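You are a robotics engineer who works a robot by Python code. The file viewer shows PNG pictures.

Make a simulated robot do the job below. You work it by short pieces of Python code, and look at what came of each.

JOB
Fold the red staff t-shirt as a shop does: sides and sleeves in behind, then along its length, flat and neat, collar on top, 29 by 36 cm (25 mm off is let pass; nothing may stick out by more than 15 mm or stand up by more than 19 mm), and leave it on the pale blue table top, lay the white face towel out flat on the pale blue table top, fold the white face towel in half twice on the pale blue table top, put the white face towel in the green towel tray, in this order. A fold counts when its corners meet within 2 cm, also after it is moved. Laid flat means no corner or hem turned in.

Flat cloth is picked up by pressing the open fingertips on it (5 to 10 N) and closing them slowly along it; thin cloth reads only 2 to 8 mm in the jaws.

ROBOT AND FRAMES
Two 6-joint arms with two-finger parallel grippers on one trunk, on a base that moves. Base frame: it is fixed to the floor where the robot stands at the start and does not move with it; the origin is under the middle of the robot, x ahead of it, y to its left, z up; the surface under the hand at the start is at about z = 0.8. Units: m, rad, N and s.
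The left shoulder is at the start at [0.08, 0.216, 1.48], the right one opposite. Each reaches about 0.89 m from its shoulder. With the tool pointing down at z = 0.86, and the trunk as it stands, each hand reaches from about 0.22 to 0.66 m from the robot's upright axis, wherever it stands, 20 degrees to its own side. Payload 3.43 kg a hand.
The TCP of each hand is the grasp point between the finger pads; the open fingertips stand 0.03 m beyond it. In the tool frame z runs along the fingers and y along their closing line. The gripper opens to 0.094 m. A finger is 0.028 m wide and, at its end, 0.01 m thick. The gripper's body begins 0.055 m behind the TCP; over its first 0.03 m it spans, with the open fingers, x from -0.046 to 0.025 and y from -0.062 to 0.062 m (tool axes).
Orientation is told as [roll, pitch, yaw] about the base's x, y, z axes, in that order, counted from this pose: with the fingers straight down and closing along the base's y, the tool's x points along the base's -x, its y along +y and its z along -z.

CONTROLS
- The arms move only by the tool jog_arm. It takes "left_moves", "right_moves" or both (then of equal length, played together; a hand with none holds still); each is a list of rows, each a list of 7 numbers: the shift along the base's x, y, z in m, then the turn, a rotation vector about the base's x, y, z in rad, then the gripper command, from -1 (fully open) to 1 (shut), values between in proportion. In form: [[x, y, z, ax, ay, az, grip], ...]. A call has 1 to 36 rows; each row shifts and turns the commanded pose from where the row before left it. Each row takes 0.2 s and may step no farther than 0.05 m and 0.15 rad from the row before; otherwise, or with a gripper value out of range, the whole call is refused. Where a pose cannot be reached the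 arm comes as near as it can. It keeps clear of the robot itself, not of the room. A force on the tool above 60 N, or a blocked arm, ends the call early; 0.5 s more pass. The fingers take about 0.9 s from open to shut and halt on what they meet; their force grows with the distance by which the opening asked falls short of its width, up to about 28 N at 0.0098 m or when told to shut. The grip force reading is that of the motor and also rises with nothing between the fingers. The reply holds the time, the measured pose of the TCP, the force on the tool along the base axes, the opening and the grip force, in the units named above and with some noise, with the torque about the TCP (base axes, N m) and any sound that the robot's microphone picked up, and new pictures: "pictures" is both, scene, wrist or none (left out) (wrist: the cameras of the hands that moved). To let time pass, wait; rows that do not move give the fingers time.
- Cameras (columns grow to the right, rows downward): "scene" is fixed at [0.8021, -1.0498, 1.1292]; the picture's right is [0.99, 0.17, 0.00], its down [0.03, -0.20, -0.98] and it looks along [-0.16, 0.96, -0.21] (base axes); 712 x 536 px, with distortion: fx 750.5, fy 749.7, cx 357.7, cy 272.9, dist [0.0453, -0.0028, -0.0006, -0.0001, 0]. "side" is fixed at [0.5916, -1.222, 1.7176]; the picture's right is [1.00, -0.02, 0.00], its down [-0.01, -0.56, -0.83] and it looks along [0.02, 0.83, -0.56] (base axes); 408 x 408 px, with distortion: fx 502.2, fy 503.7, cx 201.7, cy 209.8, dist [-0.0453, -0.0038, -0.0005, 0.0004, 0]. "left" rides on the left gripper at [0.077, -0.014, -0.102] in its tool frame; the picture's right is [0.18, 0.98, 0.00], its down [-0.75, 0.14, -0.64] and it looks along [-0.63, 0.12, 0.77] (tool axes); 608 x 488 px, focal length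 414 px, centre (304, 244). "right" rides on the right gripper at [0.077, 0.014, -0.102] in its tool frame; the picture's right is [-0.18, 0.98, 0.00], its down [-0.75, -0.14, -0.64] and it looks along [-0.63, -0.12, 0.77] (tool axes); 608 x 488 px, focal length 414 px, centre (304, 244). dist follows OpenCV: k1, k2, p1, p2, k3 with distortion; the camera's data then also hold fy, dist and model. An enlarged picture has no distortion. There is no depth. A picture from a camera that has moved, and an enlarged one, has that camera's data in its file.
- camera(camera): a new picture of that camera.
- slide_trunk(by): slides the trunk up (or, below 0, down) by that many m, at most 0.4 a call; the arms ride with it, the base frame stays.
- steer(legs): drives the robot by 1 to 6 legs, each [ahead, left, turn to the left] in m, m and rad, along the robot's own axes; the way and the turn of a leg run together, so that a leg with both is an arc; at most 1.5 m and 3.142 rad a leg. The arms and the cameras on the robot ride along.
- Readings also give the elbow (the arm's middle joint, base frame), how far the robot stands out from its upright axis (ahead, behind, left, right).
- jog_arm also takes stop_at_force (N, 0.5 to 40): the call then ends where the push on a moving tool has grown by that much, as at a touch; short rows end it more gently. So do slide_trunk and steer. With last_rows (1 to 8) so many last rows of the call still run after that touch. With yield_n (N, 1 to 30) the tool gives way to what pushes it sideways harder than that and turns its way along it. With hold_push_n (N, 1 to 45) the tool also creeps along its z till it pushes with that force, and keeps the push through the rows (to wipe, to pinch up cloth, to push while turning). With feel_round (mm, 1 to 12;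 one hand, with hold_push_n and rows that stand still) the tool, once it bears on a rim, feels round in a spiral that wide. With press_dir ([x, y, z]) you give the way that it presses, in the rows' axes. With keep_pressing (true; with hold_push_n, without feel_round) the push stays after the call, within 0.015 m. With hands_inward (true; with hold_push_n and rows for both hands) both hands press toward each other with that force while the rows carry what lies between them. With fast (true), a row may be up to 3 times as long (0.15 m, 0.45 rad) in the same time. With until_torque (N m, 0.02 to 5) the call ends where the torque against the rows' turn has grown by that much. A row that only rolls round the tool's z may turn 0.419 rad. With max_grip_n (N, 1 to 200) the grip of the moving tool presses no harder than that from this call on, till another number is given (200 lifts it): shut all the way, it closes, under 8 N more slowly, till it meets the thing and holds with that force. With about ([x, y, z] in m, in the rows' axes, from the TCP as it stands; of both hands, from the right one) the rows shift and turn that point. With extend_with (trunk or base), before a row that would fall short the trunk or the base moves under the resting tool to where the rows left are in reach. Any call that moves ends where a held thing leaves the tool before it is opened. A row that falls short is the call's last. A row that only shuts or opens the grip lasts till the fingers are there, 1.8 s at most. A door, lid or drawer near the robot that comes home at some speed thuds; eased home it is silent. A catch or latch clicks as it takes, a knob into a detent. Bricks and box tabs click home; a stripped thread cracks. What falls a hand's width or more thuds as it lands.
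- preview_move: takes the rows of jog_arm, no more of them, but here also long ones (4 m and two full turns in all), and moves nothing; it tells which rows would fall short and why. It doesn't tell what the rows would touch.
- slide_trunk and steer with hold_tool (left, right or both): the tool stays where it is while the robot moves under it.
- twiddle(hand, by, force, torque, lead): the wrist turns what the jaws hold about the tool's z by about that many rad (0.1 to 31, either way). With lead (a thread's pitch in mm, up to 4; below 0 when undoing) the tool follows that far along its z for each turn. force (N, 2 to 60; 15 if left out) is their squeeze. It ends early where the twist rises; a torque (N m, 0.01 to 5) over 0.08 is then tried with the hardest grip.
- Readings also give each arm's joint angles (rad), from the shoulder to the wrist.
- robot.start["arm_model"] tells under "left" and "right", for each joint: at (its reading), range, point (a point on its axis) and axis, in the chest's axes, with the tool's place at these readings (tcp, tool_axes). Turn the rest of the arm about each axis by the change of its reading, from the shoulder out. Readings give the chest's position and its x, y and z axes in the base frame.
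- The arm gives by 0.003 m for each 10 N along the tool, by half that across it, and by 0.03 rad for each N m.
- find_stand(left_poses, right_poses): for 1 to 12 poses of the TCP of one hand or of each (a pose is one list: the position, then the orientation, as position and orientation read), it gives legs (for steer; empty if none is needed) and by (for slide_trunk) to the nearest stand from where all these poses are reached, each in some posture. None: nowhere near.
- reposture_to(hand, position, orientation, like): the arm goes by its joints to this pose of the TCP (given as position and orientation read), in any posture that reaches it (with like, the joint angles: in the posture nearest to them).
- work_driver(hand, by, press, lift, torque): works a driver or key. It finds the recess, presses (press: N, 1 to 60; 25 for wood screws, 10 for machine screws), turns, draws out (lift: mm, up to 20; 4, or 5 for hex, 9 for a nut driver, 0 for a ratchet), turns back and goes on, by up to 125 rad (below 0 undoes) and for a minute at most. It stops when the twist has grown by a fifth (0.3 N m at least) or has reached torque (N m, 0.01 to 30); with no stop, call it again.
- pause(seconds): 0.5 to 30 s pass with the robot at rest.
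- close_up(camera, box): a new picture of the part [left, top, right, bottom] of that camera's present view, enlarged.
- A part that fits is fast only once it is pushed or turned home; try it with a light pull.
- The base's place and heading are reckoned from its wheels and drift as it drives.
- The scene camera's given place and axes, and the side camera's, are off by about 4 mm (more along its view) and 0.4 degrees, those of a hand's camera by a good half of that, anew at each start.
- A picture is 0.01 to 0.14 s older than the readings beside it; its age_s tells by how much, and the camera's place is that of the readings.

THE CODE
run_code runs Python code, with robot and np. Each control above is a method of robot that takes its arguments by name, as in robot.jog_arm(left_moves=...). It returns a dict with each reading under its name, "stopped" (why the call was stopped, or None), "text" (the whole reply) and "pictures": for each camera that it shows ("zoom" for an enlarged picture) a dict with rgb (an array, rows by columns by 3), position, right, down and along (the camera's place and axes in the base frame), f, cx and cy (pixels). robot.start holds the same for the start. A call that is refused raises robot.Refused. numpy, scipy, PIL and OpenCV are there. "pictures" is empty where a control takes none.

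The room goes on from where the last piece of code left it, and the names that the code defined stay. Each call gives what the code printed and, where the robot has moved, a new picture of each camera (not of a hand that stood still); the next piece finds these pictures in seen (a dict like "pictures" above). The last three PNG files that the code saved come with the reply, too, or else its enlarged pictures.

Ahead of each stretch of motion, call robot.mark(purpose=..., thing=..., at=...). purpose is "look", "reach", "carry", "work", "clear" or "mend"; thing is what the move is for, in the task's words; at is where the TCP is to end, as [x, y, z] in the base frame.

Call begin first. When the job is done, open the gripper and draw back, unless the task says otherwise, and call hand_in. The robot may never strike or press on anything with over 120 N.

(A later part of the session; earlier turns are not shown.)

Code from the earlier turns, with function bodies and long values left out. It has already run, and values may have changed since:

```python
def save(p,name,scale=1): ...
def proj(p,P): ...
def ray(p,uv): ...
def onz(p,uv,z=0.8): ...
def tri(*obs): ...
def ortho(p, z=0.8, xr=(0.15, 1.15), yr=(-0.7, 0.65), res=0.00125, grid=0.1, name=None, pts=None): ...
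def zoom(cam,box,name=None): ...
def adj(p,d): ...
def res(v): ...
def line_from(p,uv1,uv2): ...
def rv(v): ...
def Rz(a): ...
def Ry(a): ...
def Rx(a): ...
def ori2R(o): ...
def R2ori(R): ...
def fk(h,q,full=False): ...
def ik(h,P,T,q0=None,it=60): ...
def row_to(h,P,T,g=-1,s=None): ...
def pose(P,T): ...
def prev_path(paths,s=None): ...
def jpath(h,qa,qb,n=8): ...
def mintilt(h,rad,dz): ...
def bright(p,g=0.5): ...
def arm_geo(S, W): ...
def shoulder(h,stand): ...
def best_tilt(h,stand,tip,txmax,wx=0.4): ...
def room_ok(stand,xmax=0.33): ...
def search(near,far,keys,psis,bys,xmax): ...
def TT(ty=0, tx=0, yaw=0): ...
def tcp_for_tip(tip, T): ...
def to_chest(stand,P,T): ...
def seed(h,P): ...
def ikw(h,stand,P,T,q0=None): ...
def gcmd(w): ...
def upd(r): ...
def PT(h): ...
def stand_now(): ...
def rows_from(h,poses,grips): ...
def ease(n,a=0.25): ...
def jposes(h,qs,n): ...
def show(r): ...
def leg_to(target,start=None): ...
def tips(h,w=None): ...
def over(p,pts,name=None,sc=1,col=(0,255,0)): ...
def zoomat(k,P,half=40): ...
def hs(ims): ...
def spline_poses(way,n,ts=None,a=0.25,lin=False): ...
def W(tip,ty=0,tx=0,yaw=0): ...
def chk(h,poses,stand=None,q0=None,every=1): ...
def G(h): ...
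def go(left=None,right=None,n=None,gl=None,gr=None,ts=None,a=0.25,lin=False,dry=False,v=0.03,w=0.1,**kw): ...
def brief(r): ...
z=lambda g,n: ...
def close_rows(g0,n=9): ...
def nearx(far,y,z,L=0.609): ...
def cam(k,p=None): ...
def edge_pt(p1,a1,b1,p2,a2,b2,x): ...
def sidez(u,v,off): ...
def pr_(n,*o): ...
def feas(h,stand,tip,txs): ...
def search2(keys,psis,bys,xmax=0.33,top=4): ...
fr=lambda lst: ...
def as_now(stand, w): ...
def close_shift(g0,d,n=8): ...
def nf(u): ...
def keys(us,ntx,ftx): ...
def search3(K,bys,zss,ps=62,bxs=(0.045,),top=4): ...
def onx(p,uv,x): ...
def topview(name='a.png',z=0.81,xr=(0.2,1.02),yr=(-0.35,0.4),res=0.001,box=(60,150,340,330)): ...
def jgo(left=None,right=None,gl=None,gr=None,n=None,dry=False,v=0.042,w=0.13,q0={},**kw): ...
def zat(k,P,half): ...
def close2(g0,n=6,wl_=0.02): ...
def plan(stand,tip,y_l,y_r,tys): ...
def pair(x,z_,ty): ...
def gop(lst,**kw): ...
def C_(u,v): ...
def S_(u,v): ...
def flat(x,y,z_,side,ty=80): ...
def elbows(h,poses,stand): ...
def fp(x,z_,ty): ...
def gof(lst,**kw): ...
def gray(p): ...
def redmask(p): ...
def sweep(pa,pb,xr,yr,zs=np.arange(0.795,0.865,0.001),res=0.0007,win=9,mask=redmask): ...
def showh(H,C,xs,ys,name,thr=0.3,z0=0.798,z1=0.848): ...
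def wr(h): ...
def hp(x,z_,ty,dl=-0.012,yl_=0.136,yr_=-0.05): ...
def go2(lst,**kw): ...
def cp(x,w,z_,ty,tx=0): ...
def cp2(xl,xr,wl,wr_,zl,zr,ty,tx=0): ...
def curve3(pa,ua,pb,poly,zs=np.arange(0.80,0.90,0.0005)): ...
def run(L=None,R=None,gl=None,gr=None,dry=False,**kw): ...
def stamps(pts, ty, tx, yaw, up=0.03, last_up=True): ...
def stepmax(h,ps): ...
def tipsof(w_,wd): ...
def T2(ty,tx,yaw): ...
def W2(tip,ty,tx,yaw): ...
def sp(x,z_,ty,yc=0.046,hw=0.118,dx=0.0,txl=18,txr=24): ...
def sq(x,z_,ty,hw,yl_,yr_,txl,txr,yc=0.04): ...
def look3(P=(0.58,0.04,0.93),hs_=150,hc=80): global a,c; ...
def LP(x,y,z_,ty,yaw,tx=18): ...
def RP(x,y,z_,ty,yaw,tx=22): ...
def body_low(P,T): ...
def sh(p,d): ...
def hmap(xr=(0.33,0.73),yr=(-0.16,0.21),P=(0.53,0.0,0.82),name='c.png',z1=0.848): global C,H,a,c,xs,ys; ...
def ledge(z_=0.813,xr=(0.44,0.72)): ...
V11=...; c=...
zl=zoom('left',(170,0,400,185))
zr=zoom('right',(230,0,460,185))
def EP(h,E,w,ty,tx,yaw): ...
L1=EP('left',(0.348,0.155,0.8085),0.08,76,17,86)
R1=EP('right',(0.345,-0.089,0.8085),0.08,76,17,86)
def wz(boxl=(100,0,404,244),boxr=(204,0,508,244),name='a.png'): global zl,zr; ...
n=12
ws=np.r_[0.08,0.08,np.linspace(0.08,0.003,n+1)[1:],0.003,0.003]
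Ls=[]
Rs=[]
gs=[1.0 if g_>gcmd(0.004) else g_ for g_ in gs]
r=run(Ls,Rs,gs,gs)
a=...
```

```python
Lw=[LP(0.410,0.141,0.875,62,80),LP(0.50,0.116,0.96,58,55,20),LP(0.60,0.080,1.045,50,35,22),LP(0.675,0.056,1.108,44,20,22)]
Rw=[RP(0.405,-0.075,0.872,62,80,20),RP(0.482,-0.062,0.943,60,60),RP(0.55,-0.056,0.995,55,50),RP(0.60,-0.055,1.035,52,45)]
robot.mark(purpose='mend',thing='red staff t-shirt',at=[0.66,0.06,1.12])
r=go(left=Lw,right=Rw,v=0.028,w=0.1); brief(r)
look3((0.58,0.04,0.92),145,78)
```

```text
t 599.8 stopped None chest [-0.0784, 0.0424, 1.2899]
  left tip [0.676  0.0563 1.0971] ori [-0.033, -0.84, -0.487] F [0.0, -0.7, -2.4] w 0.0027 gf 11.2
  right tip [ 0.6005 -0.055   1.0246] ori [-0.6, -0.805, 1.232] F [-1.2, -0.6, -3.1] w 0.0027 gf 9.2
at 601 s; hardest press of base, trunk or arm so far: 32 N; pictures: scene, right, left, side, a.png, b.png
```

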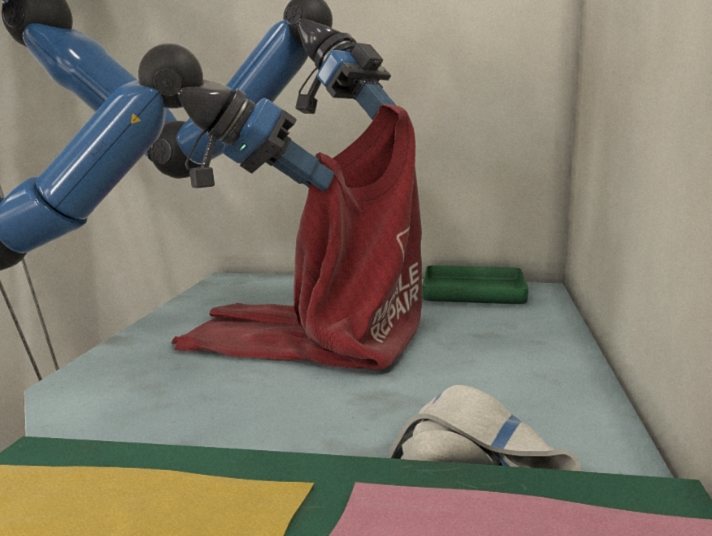

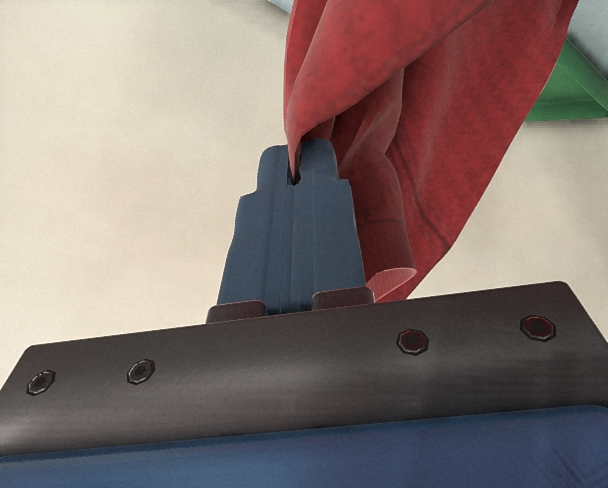

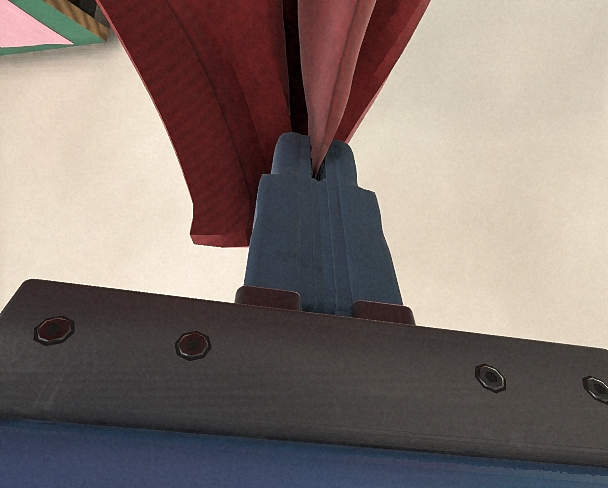

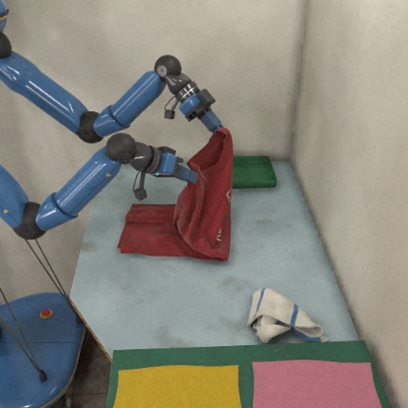

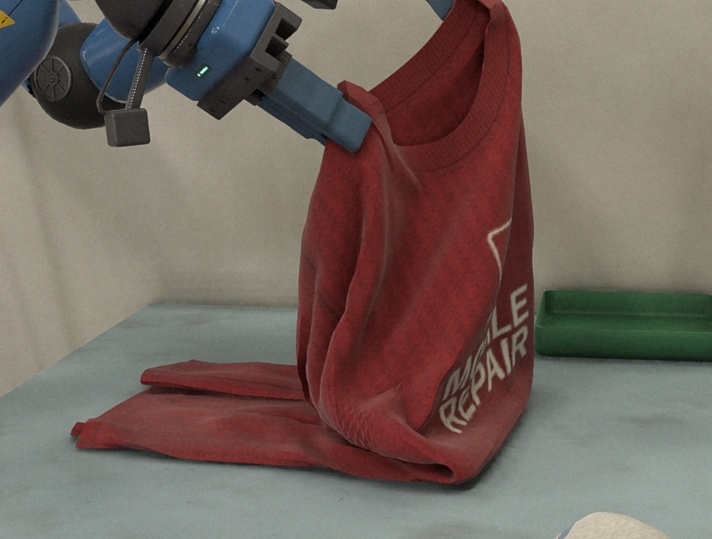

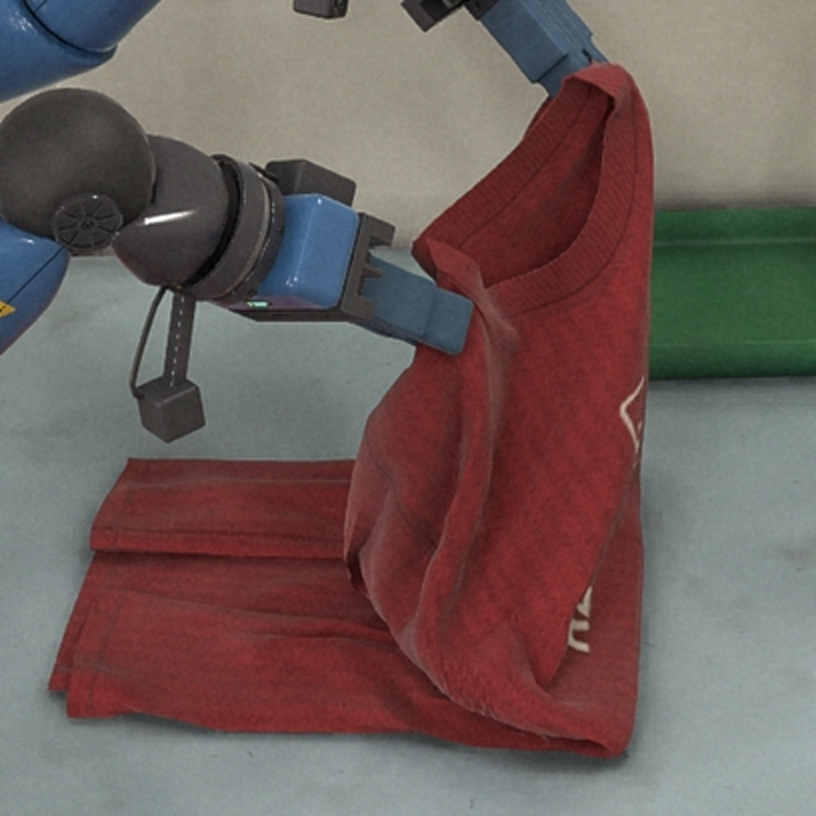

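```python
robot.mark(purpose='work',thing='red staff t-shirt',at=[0.36,0.03,0.86])
Lw=[LP(0.638,0.058,1.066,47,25,22),LP(0.588,0.070,1.024,52,36,22),LP(0.53,0.092,0.978,57,50,21),LP(0.486,0.115,0.95,60,60,20),LP(0.447,0.131,0.918,63,68,19),LP(0.417,0.139,0.885,65,72)]
Rw=[RP(0.585,-0.052,1.022,53,46),RP(0.56,-0.052,1.002,54,48),RP(0.525,-0.056,0.976,57,54),RP(0.485,-0.064,0.948,60,61),RP(0.445,-0.072,0.917,63,68),RP(0.414,-0.076,0.885,65,72)]
r=go(left=Lw,right=Rw,v=0.019,w=0.07); brief(r)
look3((0.54,0.04,0.85),110,65)
p=topview('c.png',z=0.815,xr=(0.28,0.8),yr=(-0.2,0.28),res=0.0007,box=(95,170,275,290))
```

```text
t 608.2 stopped None chest [-0.0788, 0.0424, 1.2899]
  left tip [0.4163 0.1385 0.88  ] ori [1.119, -0.417, -1.724] F [0.5, 0.1, 0.1] w 0.0027 gf 10.7
  right tip [ 0.4138 -0.0764  0.8791] ori [-1.119, -0.442, 1.786] F [0.9, -0.1, -2.1] w 0.0027 gf 9.3
at 611 s; hardest press of base, trunk or arm so far: 32 N; pictures: scene, right, left, side, a.png, b.png, c.png
```

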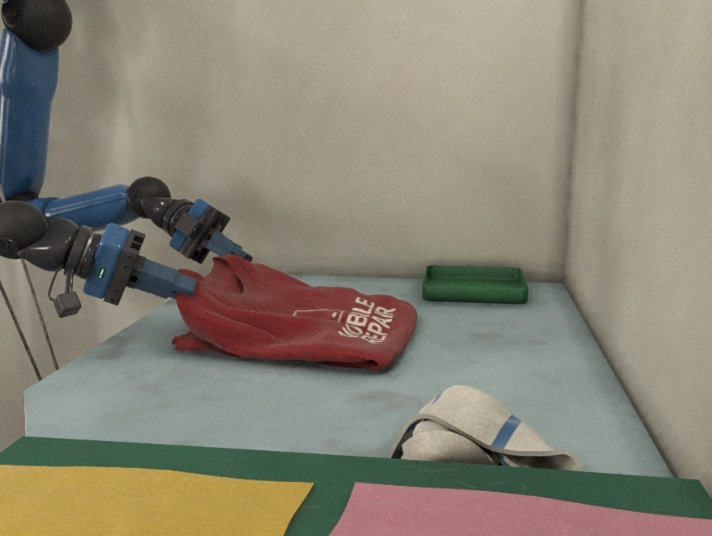

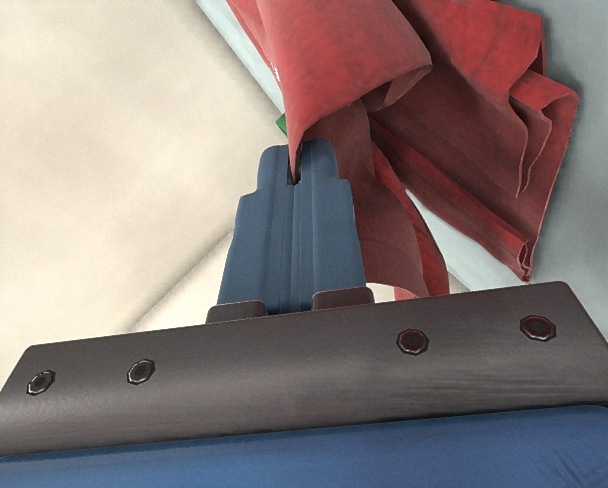

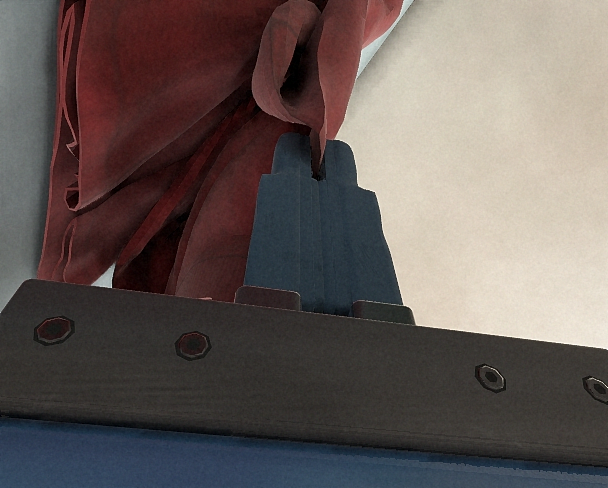

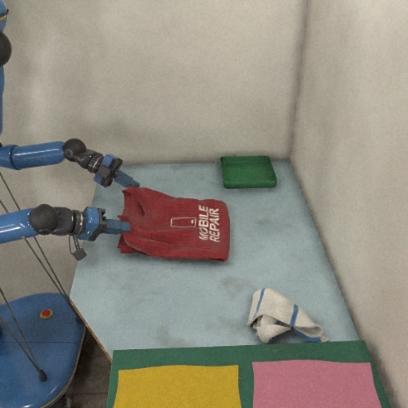

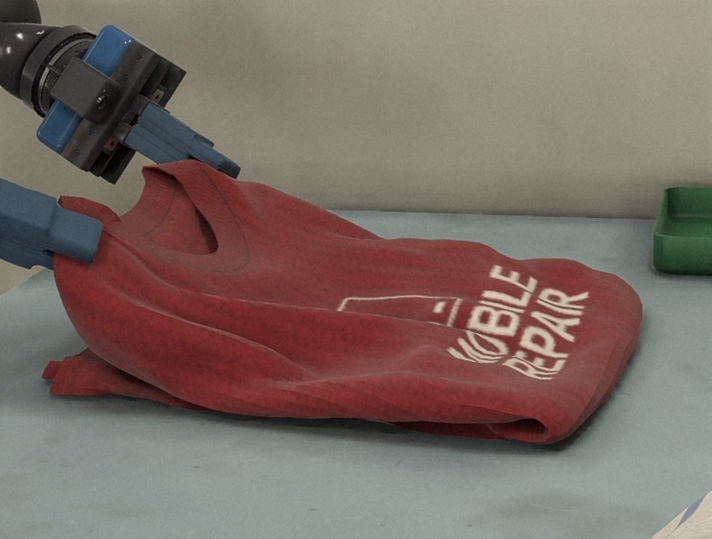

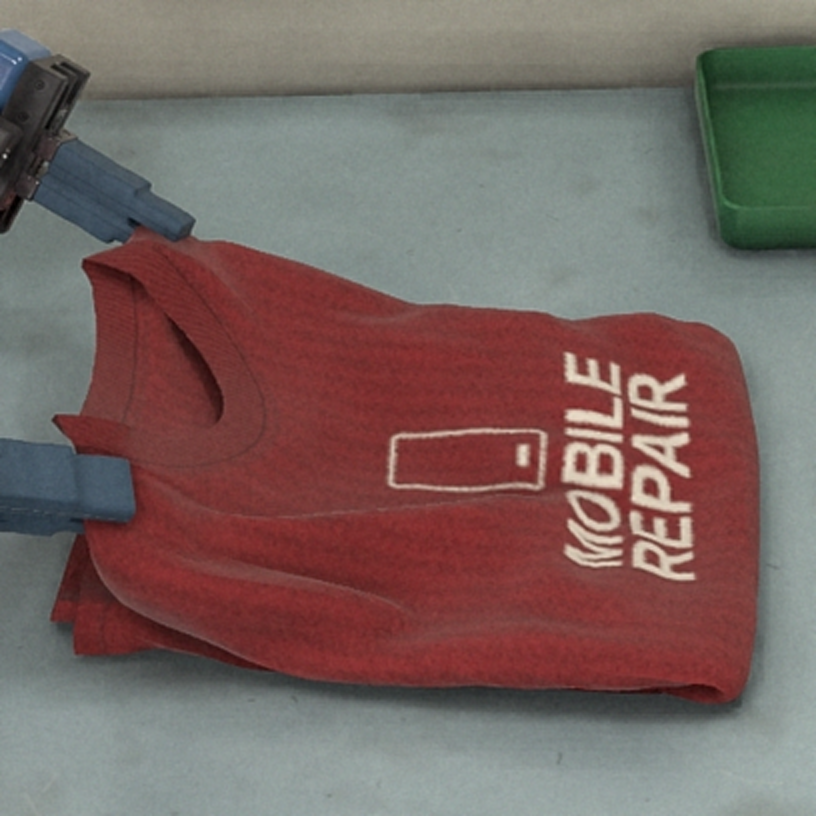

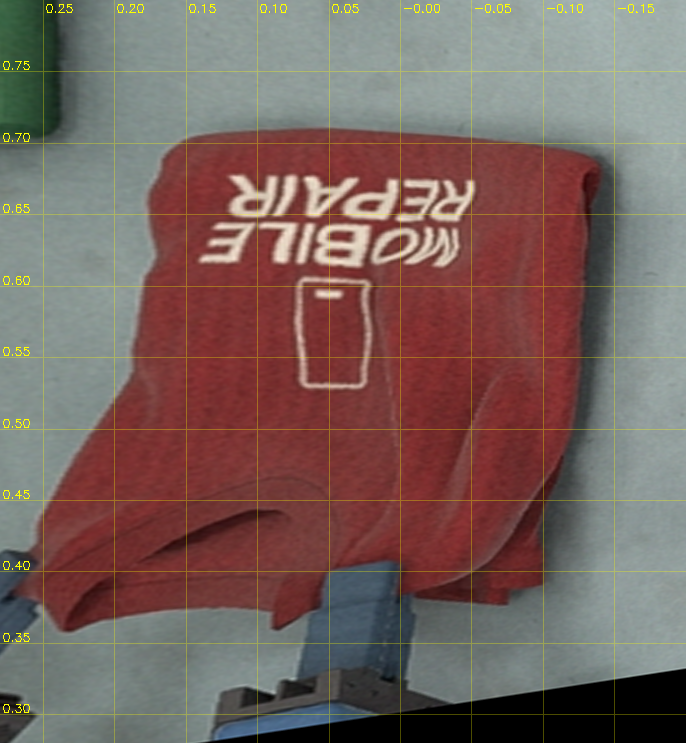

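```python
Lw=[LP(0.400,0.141,0.880,65,80,6),LP(0.390,0.142,0.868,65,86,-6)]
Rw=[RP(0.397,-0.077,0.879,66,78,22),RP(0.386,-0.078,0.866,66,85,21)]
r=go(left=Lw,right=Rw,v=0.009,w=0.08); brief(r)
look3((0.53,0.04,0.83),105,62)
V11['l2']=wr('left'); zl=zoom('left',(230,0,450,176)); save(zl,'c.png',2)
```

```text
t 613.6 stopped None chest [-0.0786, 0.0423, 1.2899]
  left tip [0.3904 0.142  0.8682] ori [1.14, -0.016, -1.442] F [-0.4, 0.5, -0.3] w 0.0027 gf 10.6
  right tip [ 0.3856 -0.0782  0.8629] ori [-1.175, -0.23, 1.869] F [2.8, 1.6, -2.1] w 0.0027 gf 9.3
at 615 s; hardest press of base, trunk or arm so far: 32 N; pictures: scene, right, left, side, a.png, b.png, c.png
```

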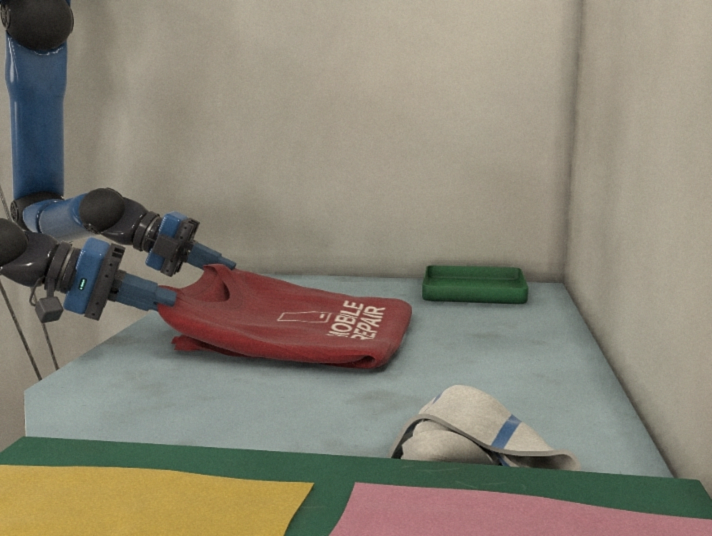

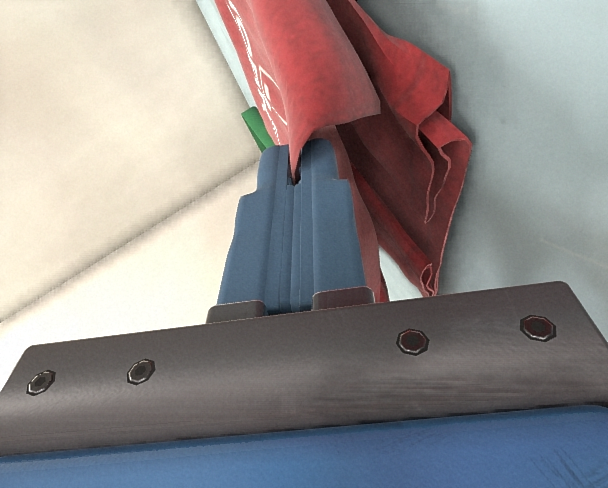

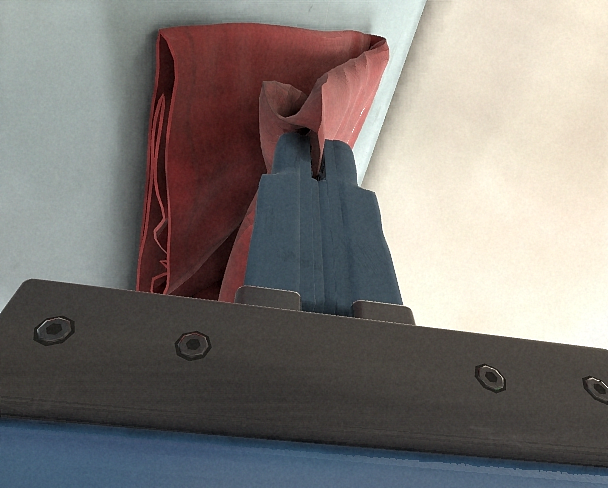

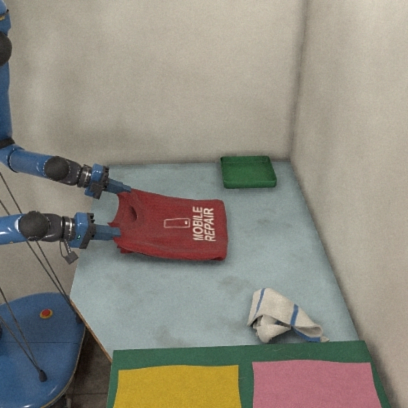

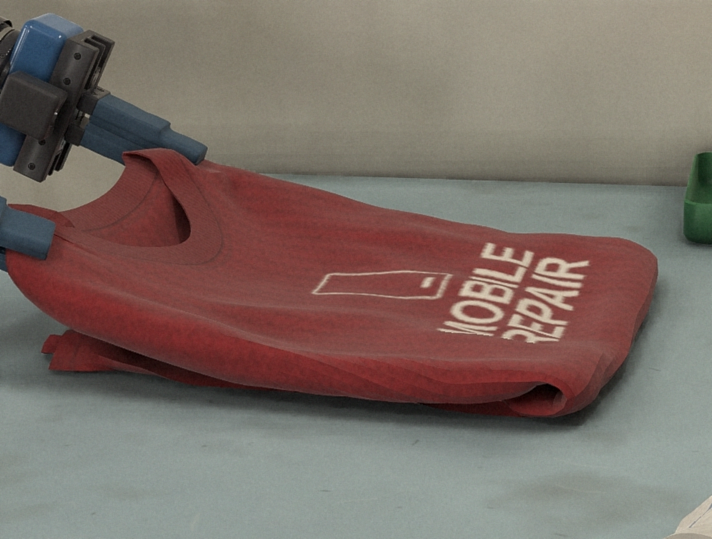

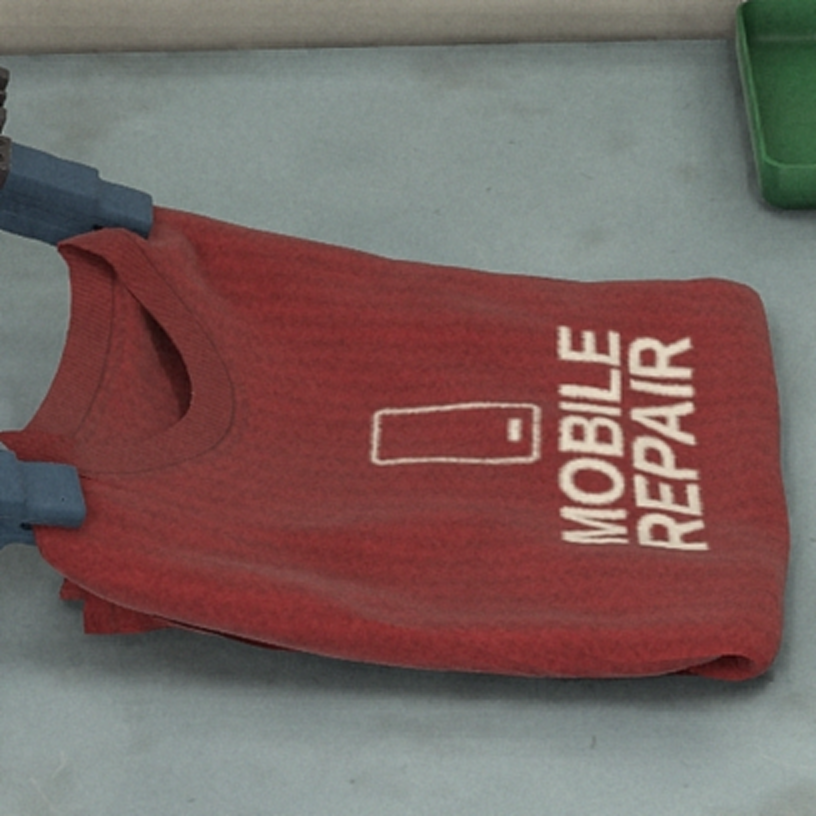

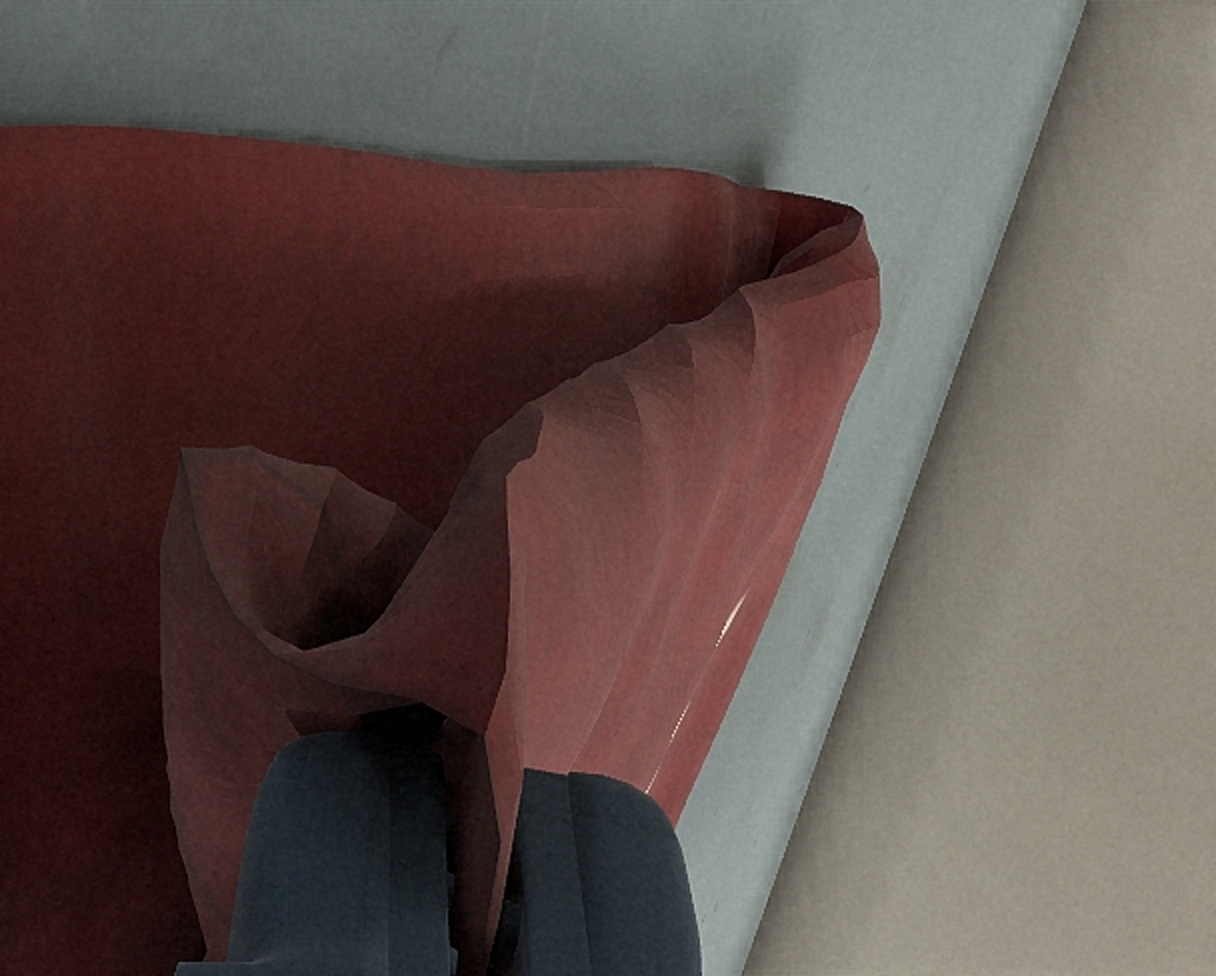

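```python
ua=np.array([(130,613),(250,640),(350,660),(450,672),(550,678),(620,678),(690,672)])/2
poly=np.array([(30,310),(100,348),(170,372),(250,388),(330,397),(400,402),(450,404),(500,402),(540,392)])
print(curve3(c,ua,a,poly))
pl=V11['l2']
for u in [(160,29),(200,25),(250,23),(300,29),(350,31)]: print(onz(pl,u,0.804).round(3))
for u in [(230+x/5.526,y/5.545) for x,y in [(525,402),(600,362),(680,322),(745,288)]]: print([onz(pl,u,z_).round(3) for z_ in (0.83,0.85)])
H,C,xs,ys=sweep(a,c,(0.34,0.73),(-0.16,0.21),zs=np.arange(0.80,0.885,0.001),res=0.0005,win=12); showh(H,C,xs,ys,'c.png',z1=0.868)
```

```text
[[ 0.4122 -0.105   0.8295  0.2989]
 [ 0.4619 -0.1005  0.81    0.3051]
 [ 0.5056 -0.1132  0.8085  0.593 ]
 [ 0.5487 -0.1216  0.808   0.6386]
 [ 0.5915 -0.129   0.81    0.4535]
 [ 0.6213 -0.1303  0.8105  0.3666]
 [ 0.6509 -0.133   0.8155  0.3201]]
[0.388 0.173 0.804]
[0.412 0.174 0.804]
[0.452 0.175 0.804]
[0.514 0.173 0.804]
[0.618 0.172 0.804]
[array([0.503, 0.157, 0.83 ]), array([0.44 , 0.168, 0.85 ])]
[array([0.525, 0.159, 0.83 ]), array([0.458, 0.17 , 0.85 ])]
[array([0.554, 0.162, 0.83 ]), array([0.479, 0.172, 0.85 ])]
[array([0.581, 0.165, 0.83 ]), array([0.499, 0.174, 0.85 ])]
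at 615 s; hardest press of base, trunk or arm so far: 32 N; pictures: c.png
```

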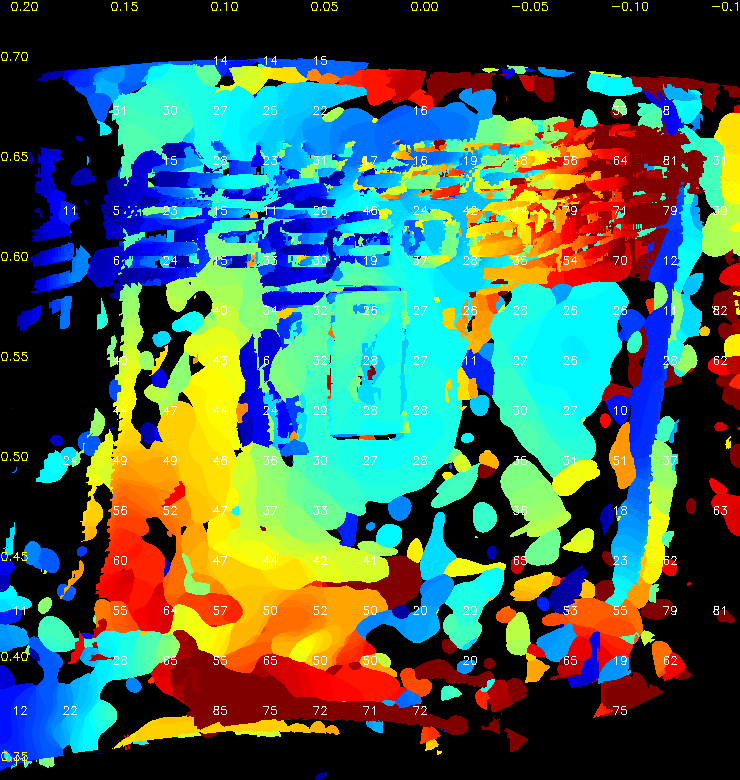

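```python
Lw=[LP(0.392,0.160,0.868,65,86,4),LP(0.391,0.160,0.850,65,86,12),LP(0.389,0.146,0.838,64,86,17),LP(0.389,0.139,0.830,62,88,17)]
Rw=[RP(0.387,-0.058,0.866,66,85,21),RP(0.386,-0.058,0.850,65,85,20),RP(0.385,-0.071,0.838,64,86,19),RP(0.385,-0.078,0.830,62,88,18)]
r=go(left=Lw,right=Rw,v=0.008,w=0.07); brief(r)
look3((0.53,0.04,0.83),105,62)
p=topview('c.png',z=0.82,xr=(0.28,0.8),yr=(-0.2,0.28),res=0.0007,box=(95,170,275,290))
```

```text
t 618.2 stopped None chest [-0.0787, 0.0424, 1.2899]
  left tip [0.3887 0.1393 0.8271] ori [1.094, -0.168, -1.819] F [2.0, 0.9, 0.0] w 0.0027 gf 11.3
  right tip [ 0.3856 -0.0776  0.8283] ori [-1.103, -0.181, 1.841] F [0.2, 2.9, -3.0] w 0.0027 gf 9.3
at 621 s; hardest press of base, trunk or arm so far: 32 N; pictures: scene, right, left, side, a.png, b.png, c.png
```

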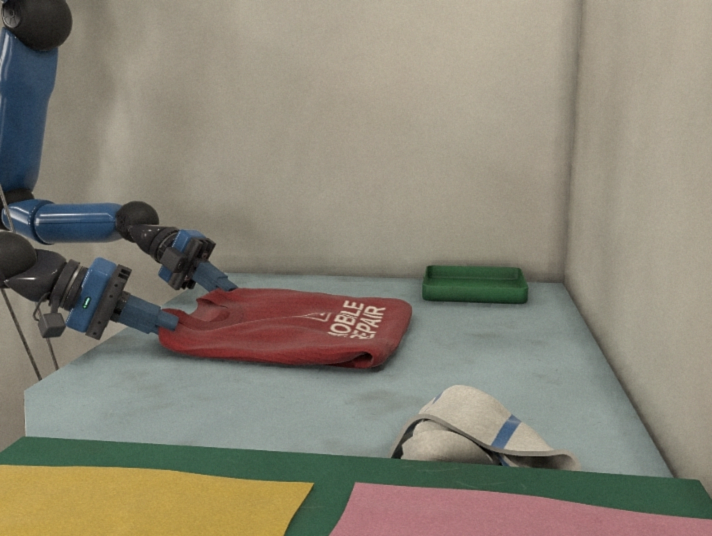

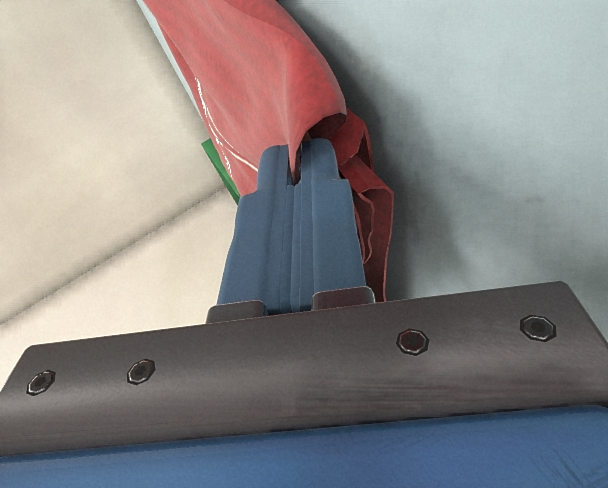

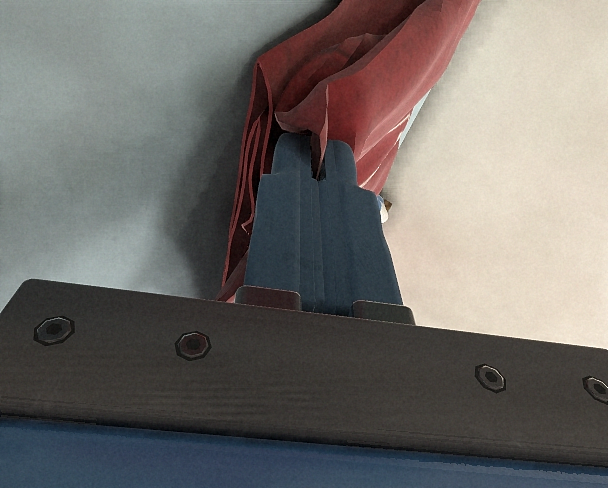

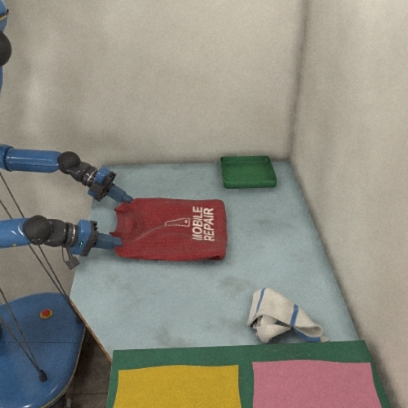

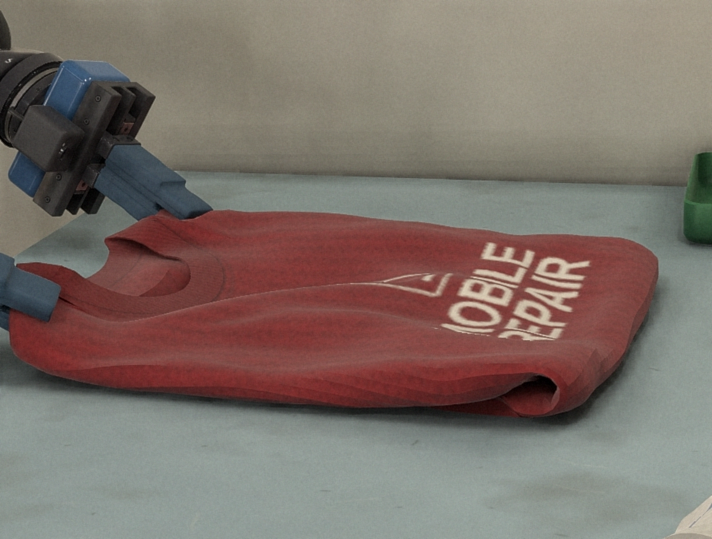

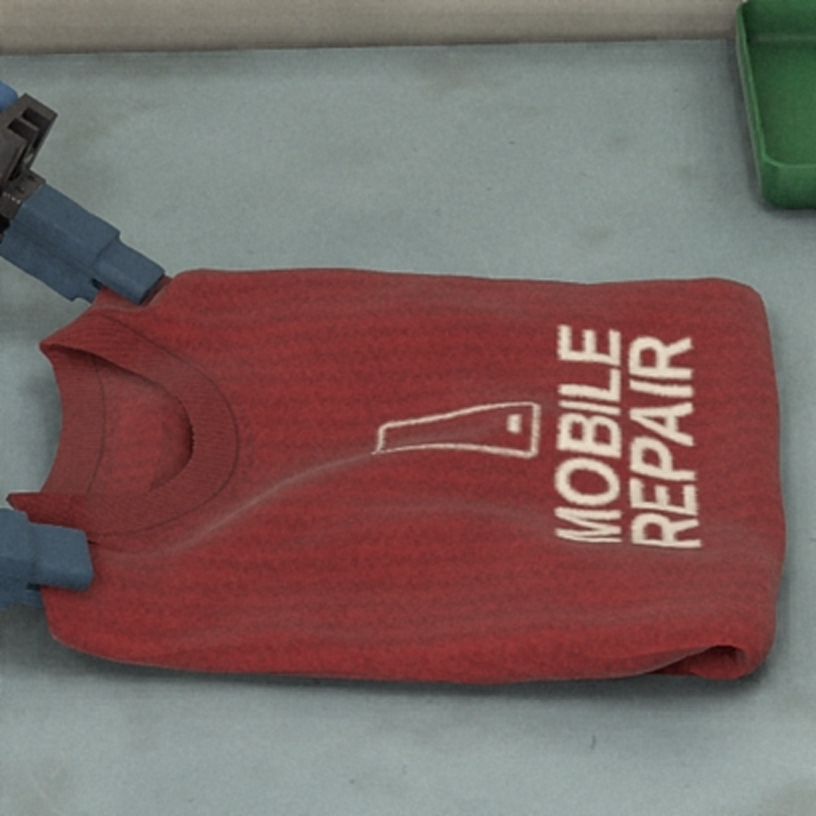

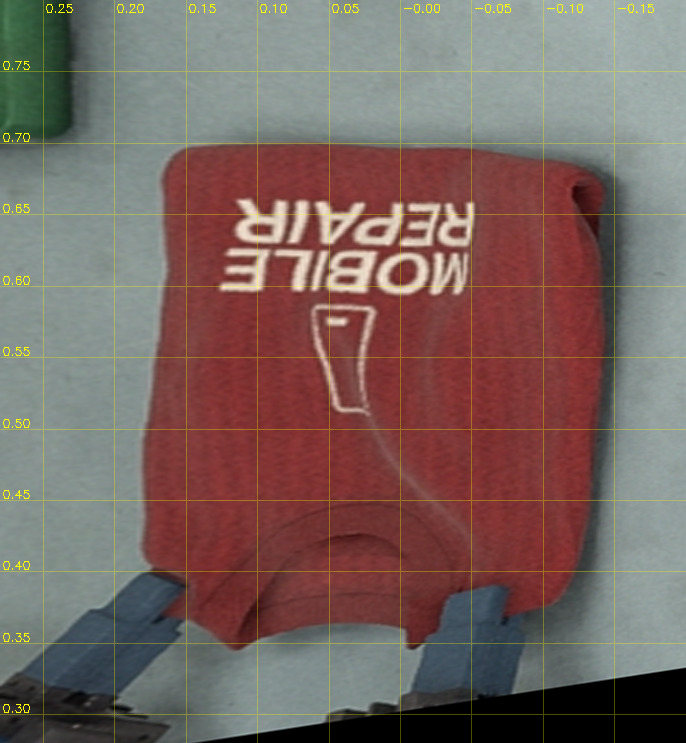

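```python
L1=LP(0.388,0.147,0.829,62,88,17); R1=RP(0.384,-0.073,0.829,62,88,18)
g=gcmd(0.016)
Ls=spline_poses([PT('left'),L1],3); Rs=spline_poses([PT('right'),R1],3)
gs=[1.0]*3+[g]*3
Ls+= [L1]*3; Rs+=[R1]*3
for d in [(-0.006,0.002,0.0),(-0.016,0.005,0.001),(-0.03,0.008,0.003),(-0.045,0.011,0.012),(-0.055,0.012,0.030),(-0.05,0.012,0.05)]:
    Ls.append(sh(L1,d)); Rs.append(sh(R1,(d[0],-d[1],d[2]))); gs.append(g)
robot.mark(purpose='clear',thing='red staff t-shirt',at=[0.31,0.04,0.89])
r=run(Ls,Rs,gs,gs); brief(r)
hmap(); save(a,'a.png',2)
p=topview('b.png',z=0.82,xr=(0.28,0.8),yr=(-0.2,0.28),res=0.0007,box=(95,170,275,290))
```

```text
t 625.1 stopped None chest [-0.078, 0.0423, 1.2899]
  left tip [0.338  0.1594 0.8771] ori [1.098, -0.168, -1.819] F [-0.1, -0.3, -1.4] w 0.0157 gf 0.0
  right tip [ 0.3339 -0.0859  0.8767] ori [-1.093, -0.173, 1.831] F [1.0, 1.7, -3.5] w 0.0157 gf 0.2
at 625 s; hardest press of base, trunk or arm so far: 32 N; pictures: scene, right, left, side, c.png, a.png, b.png
```

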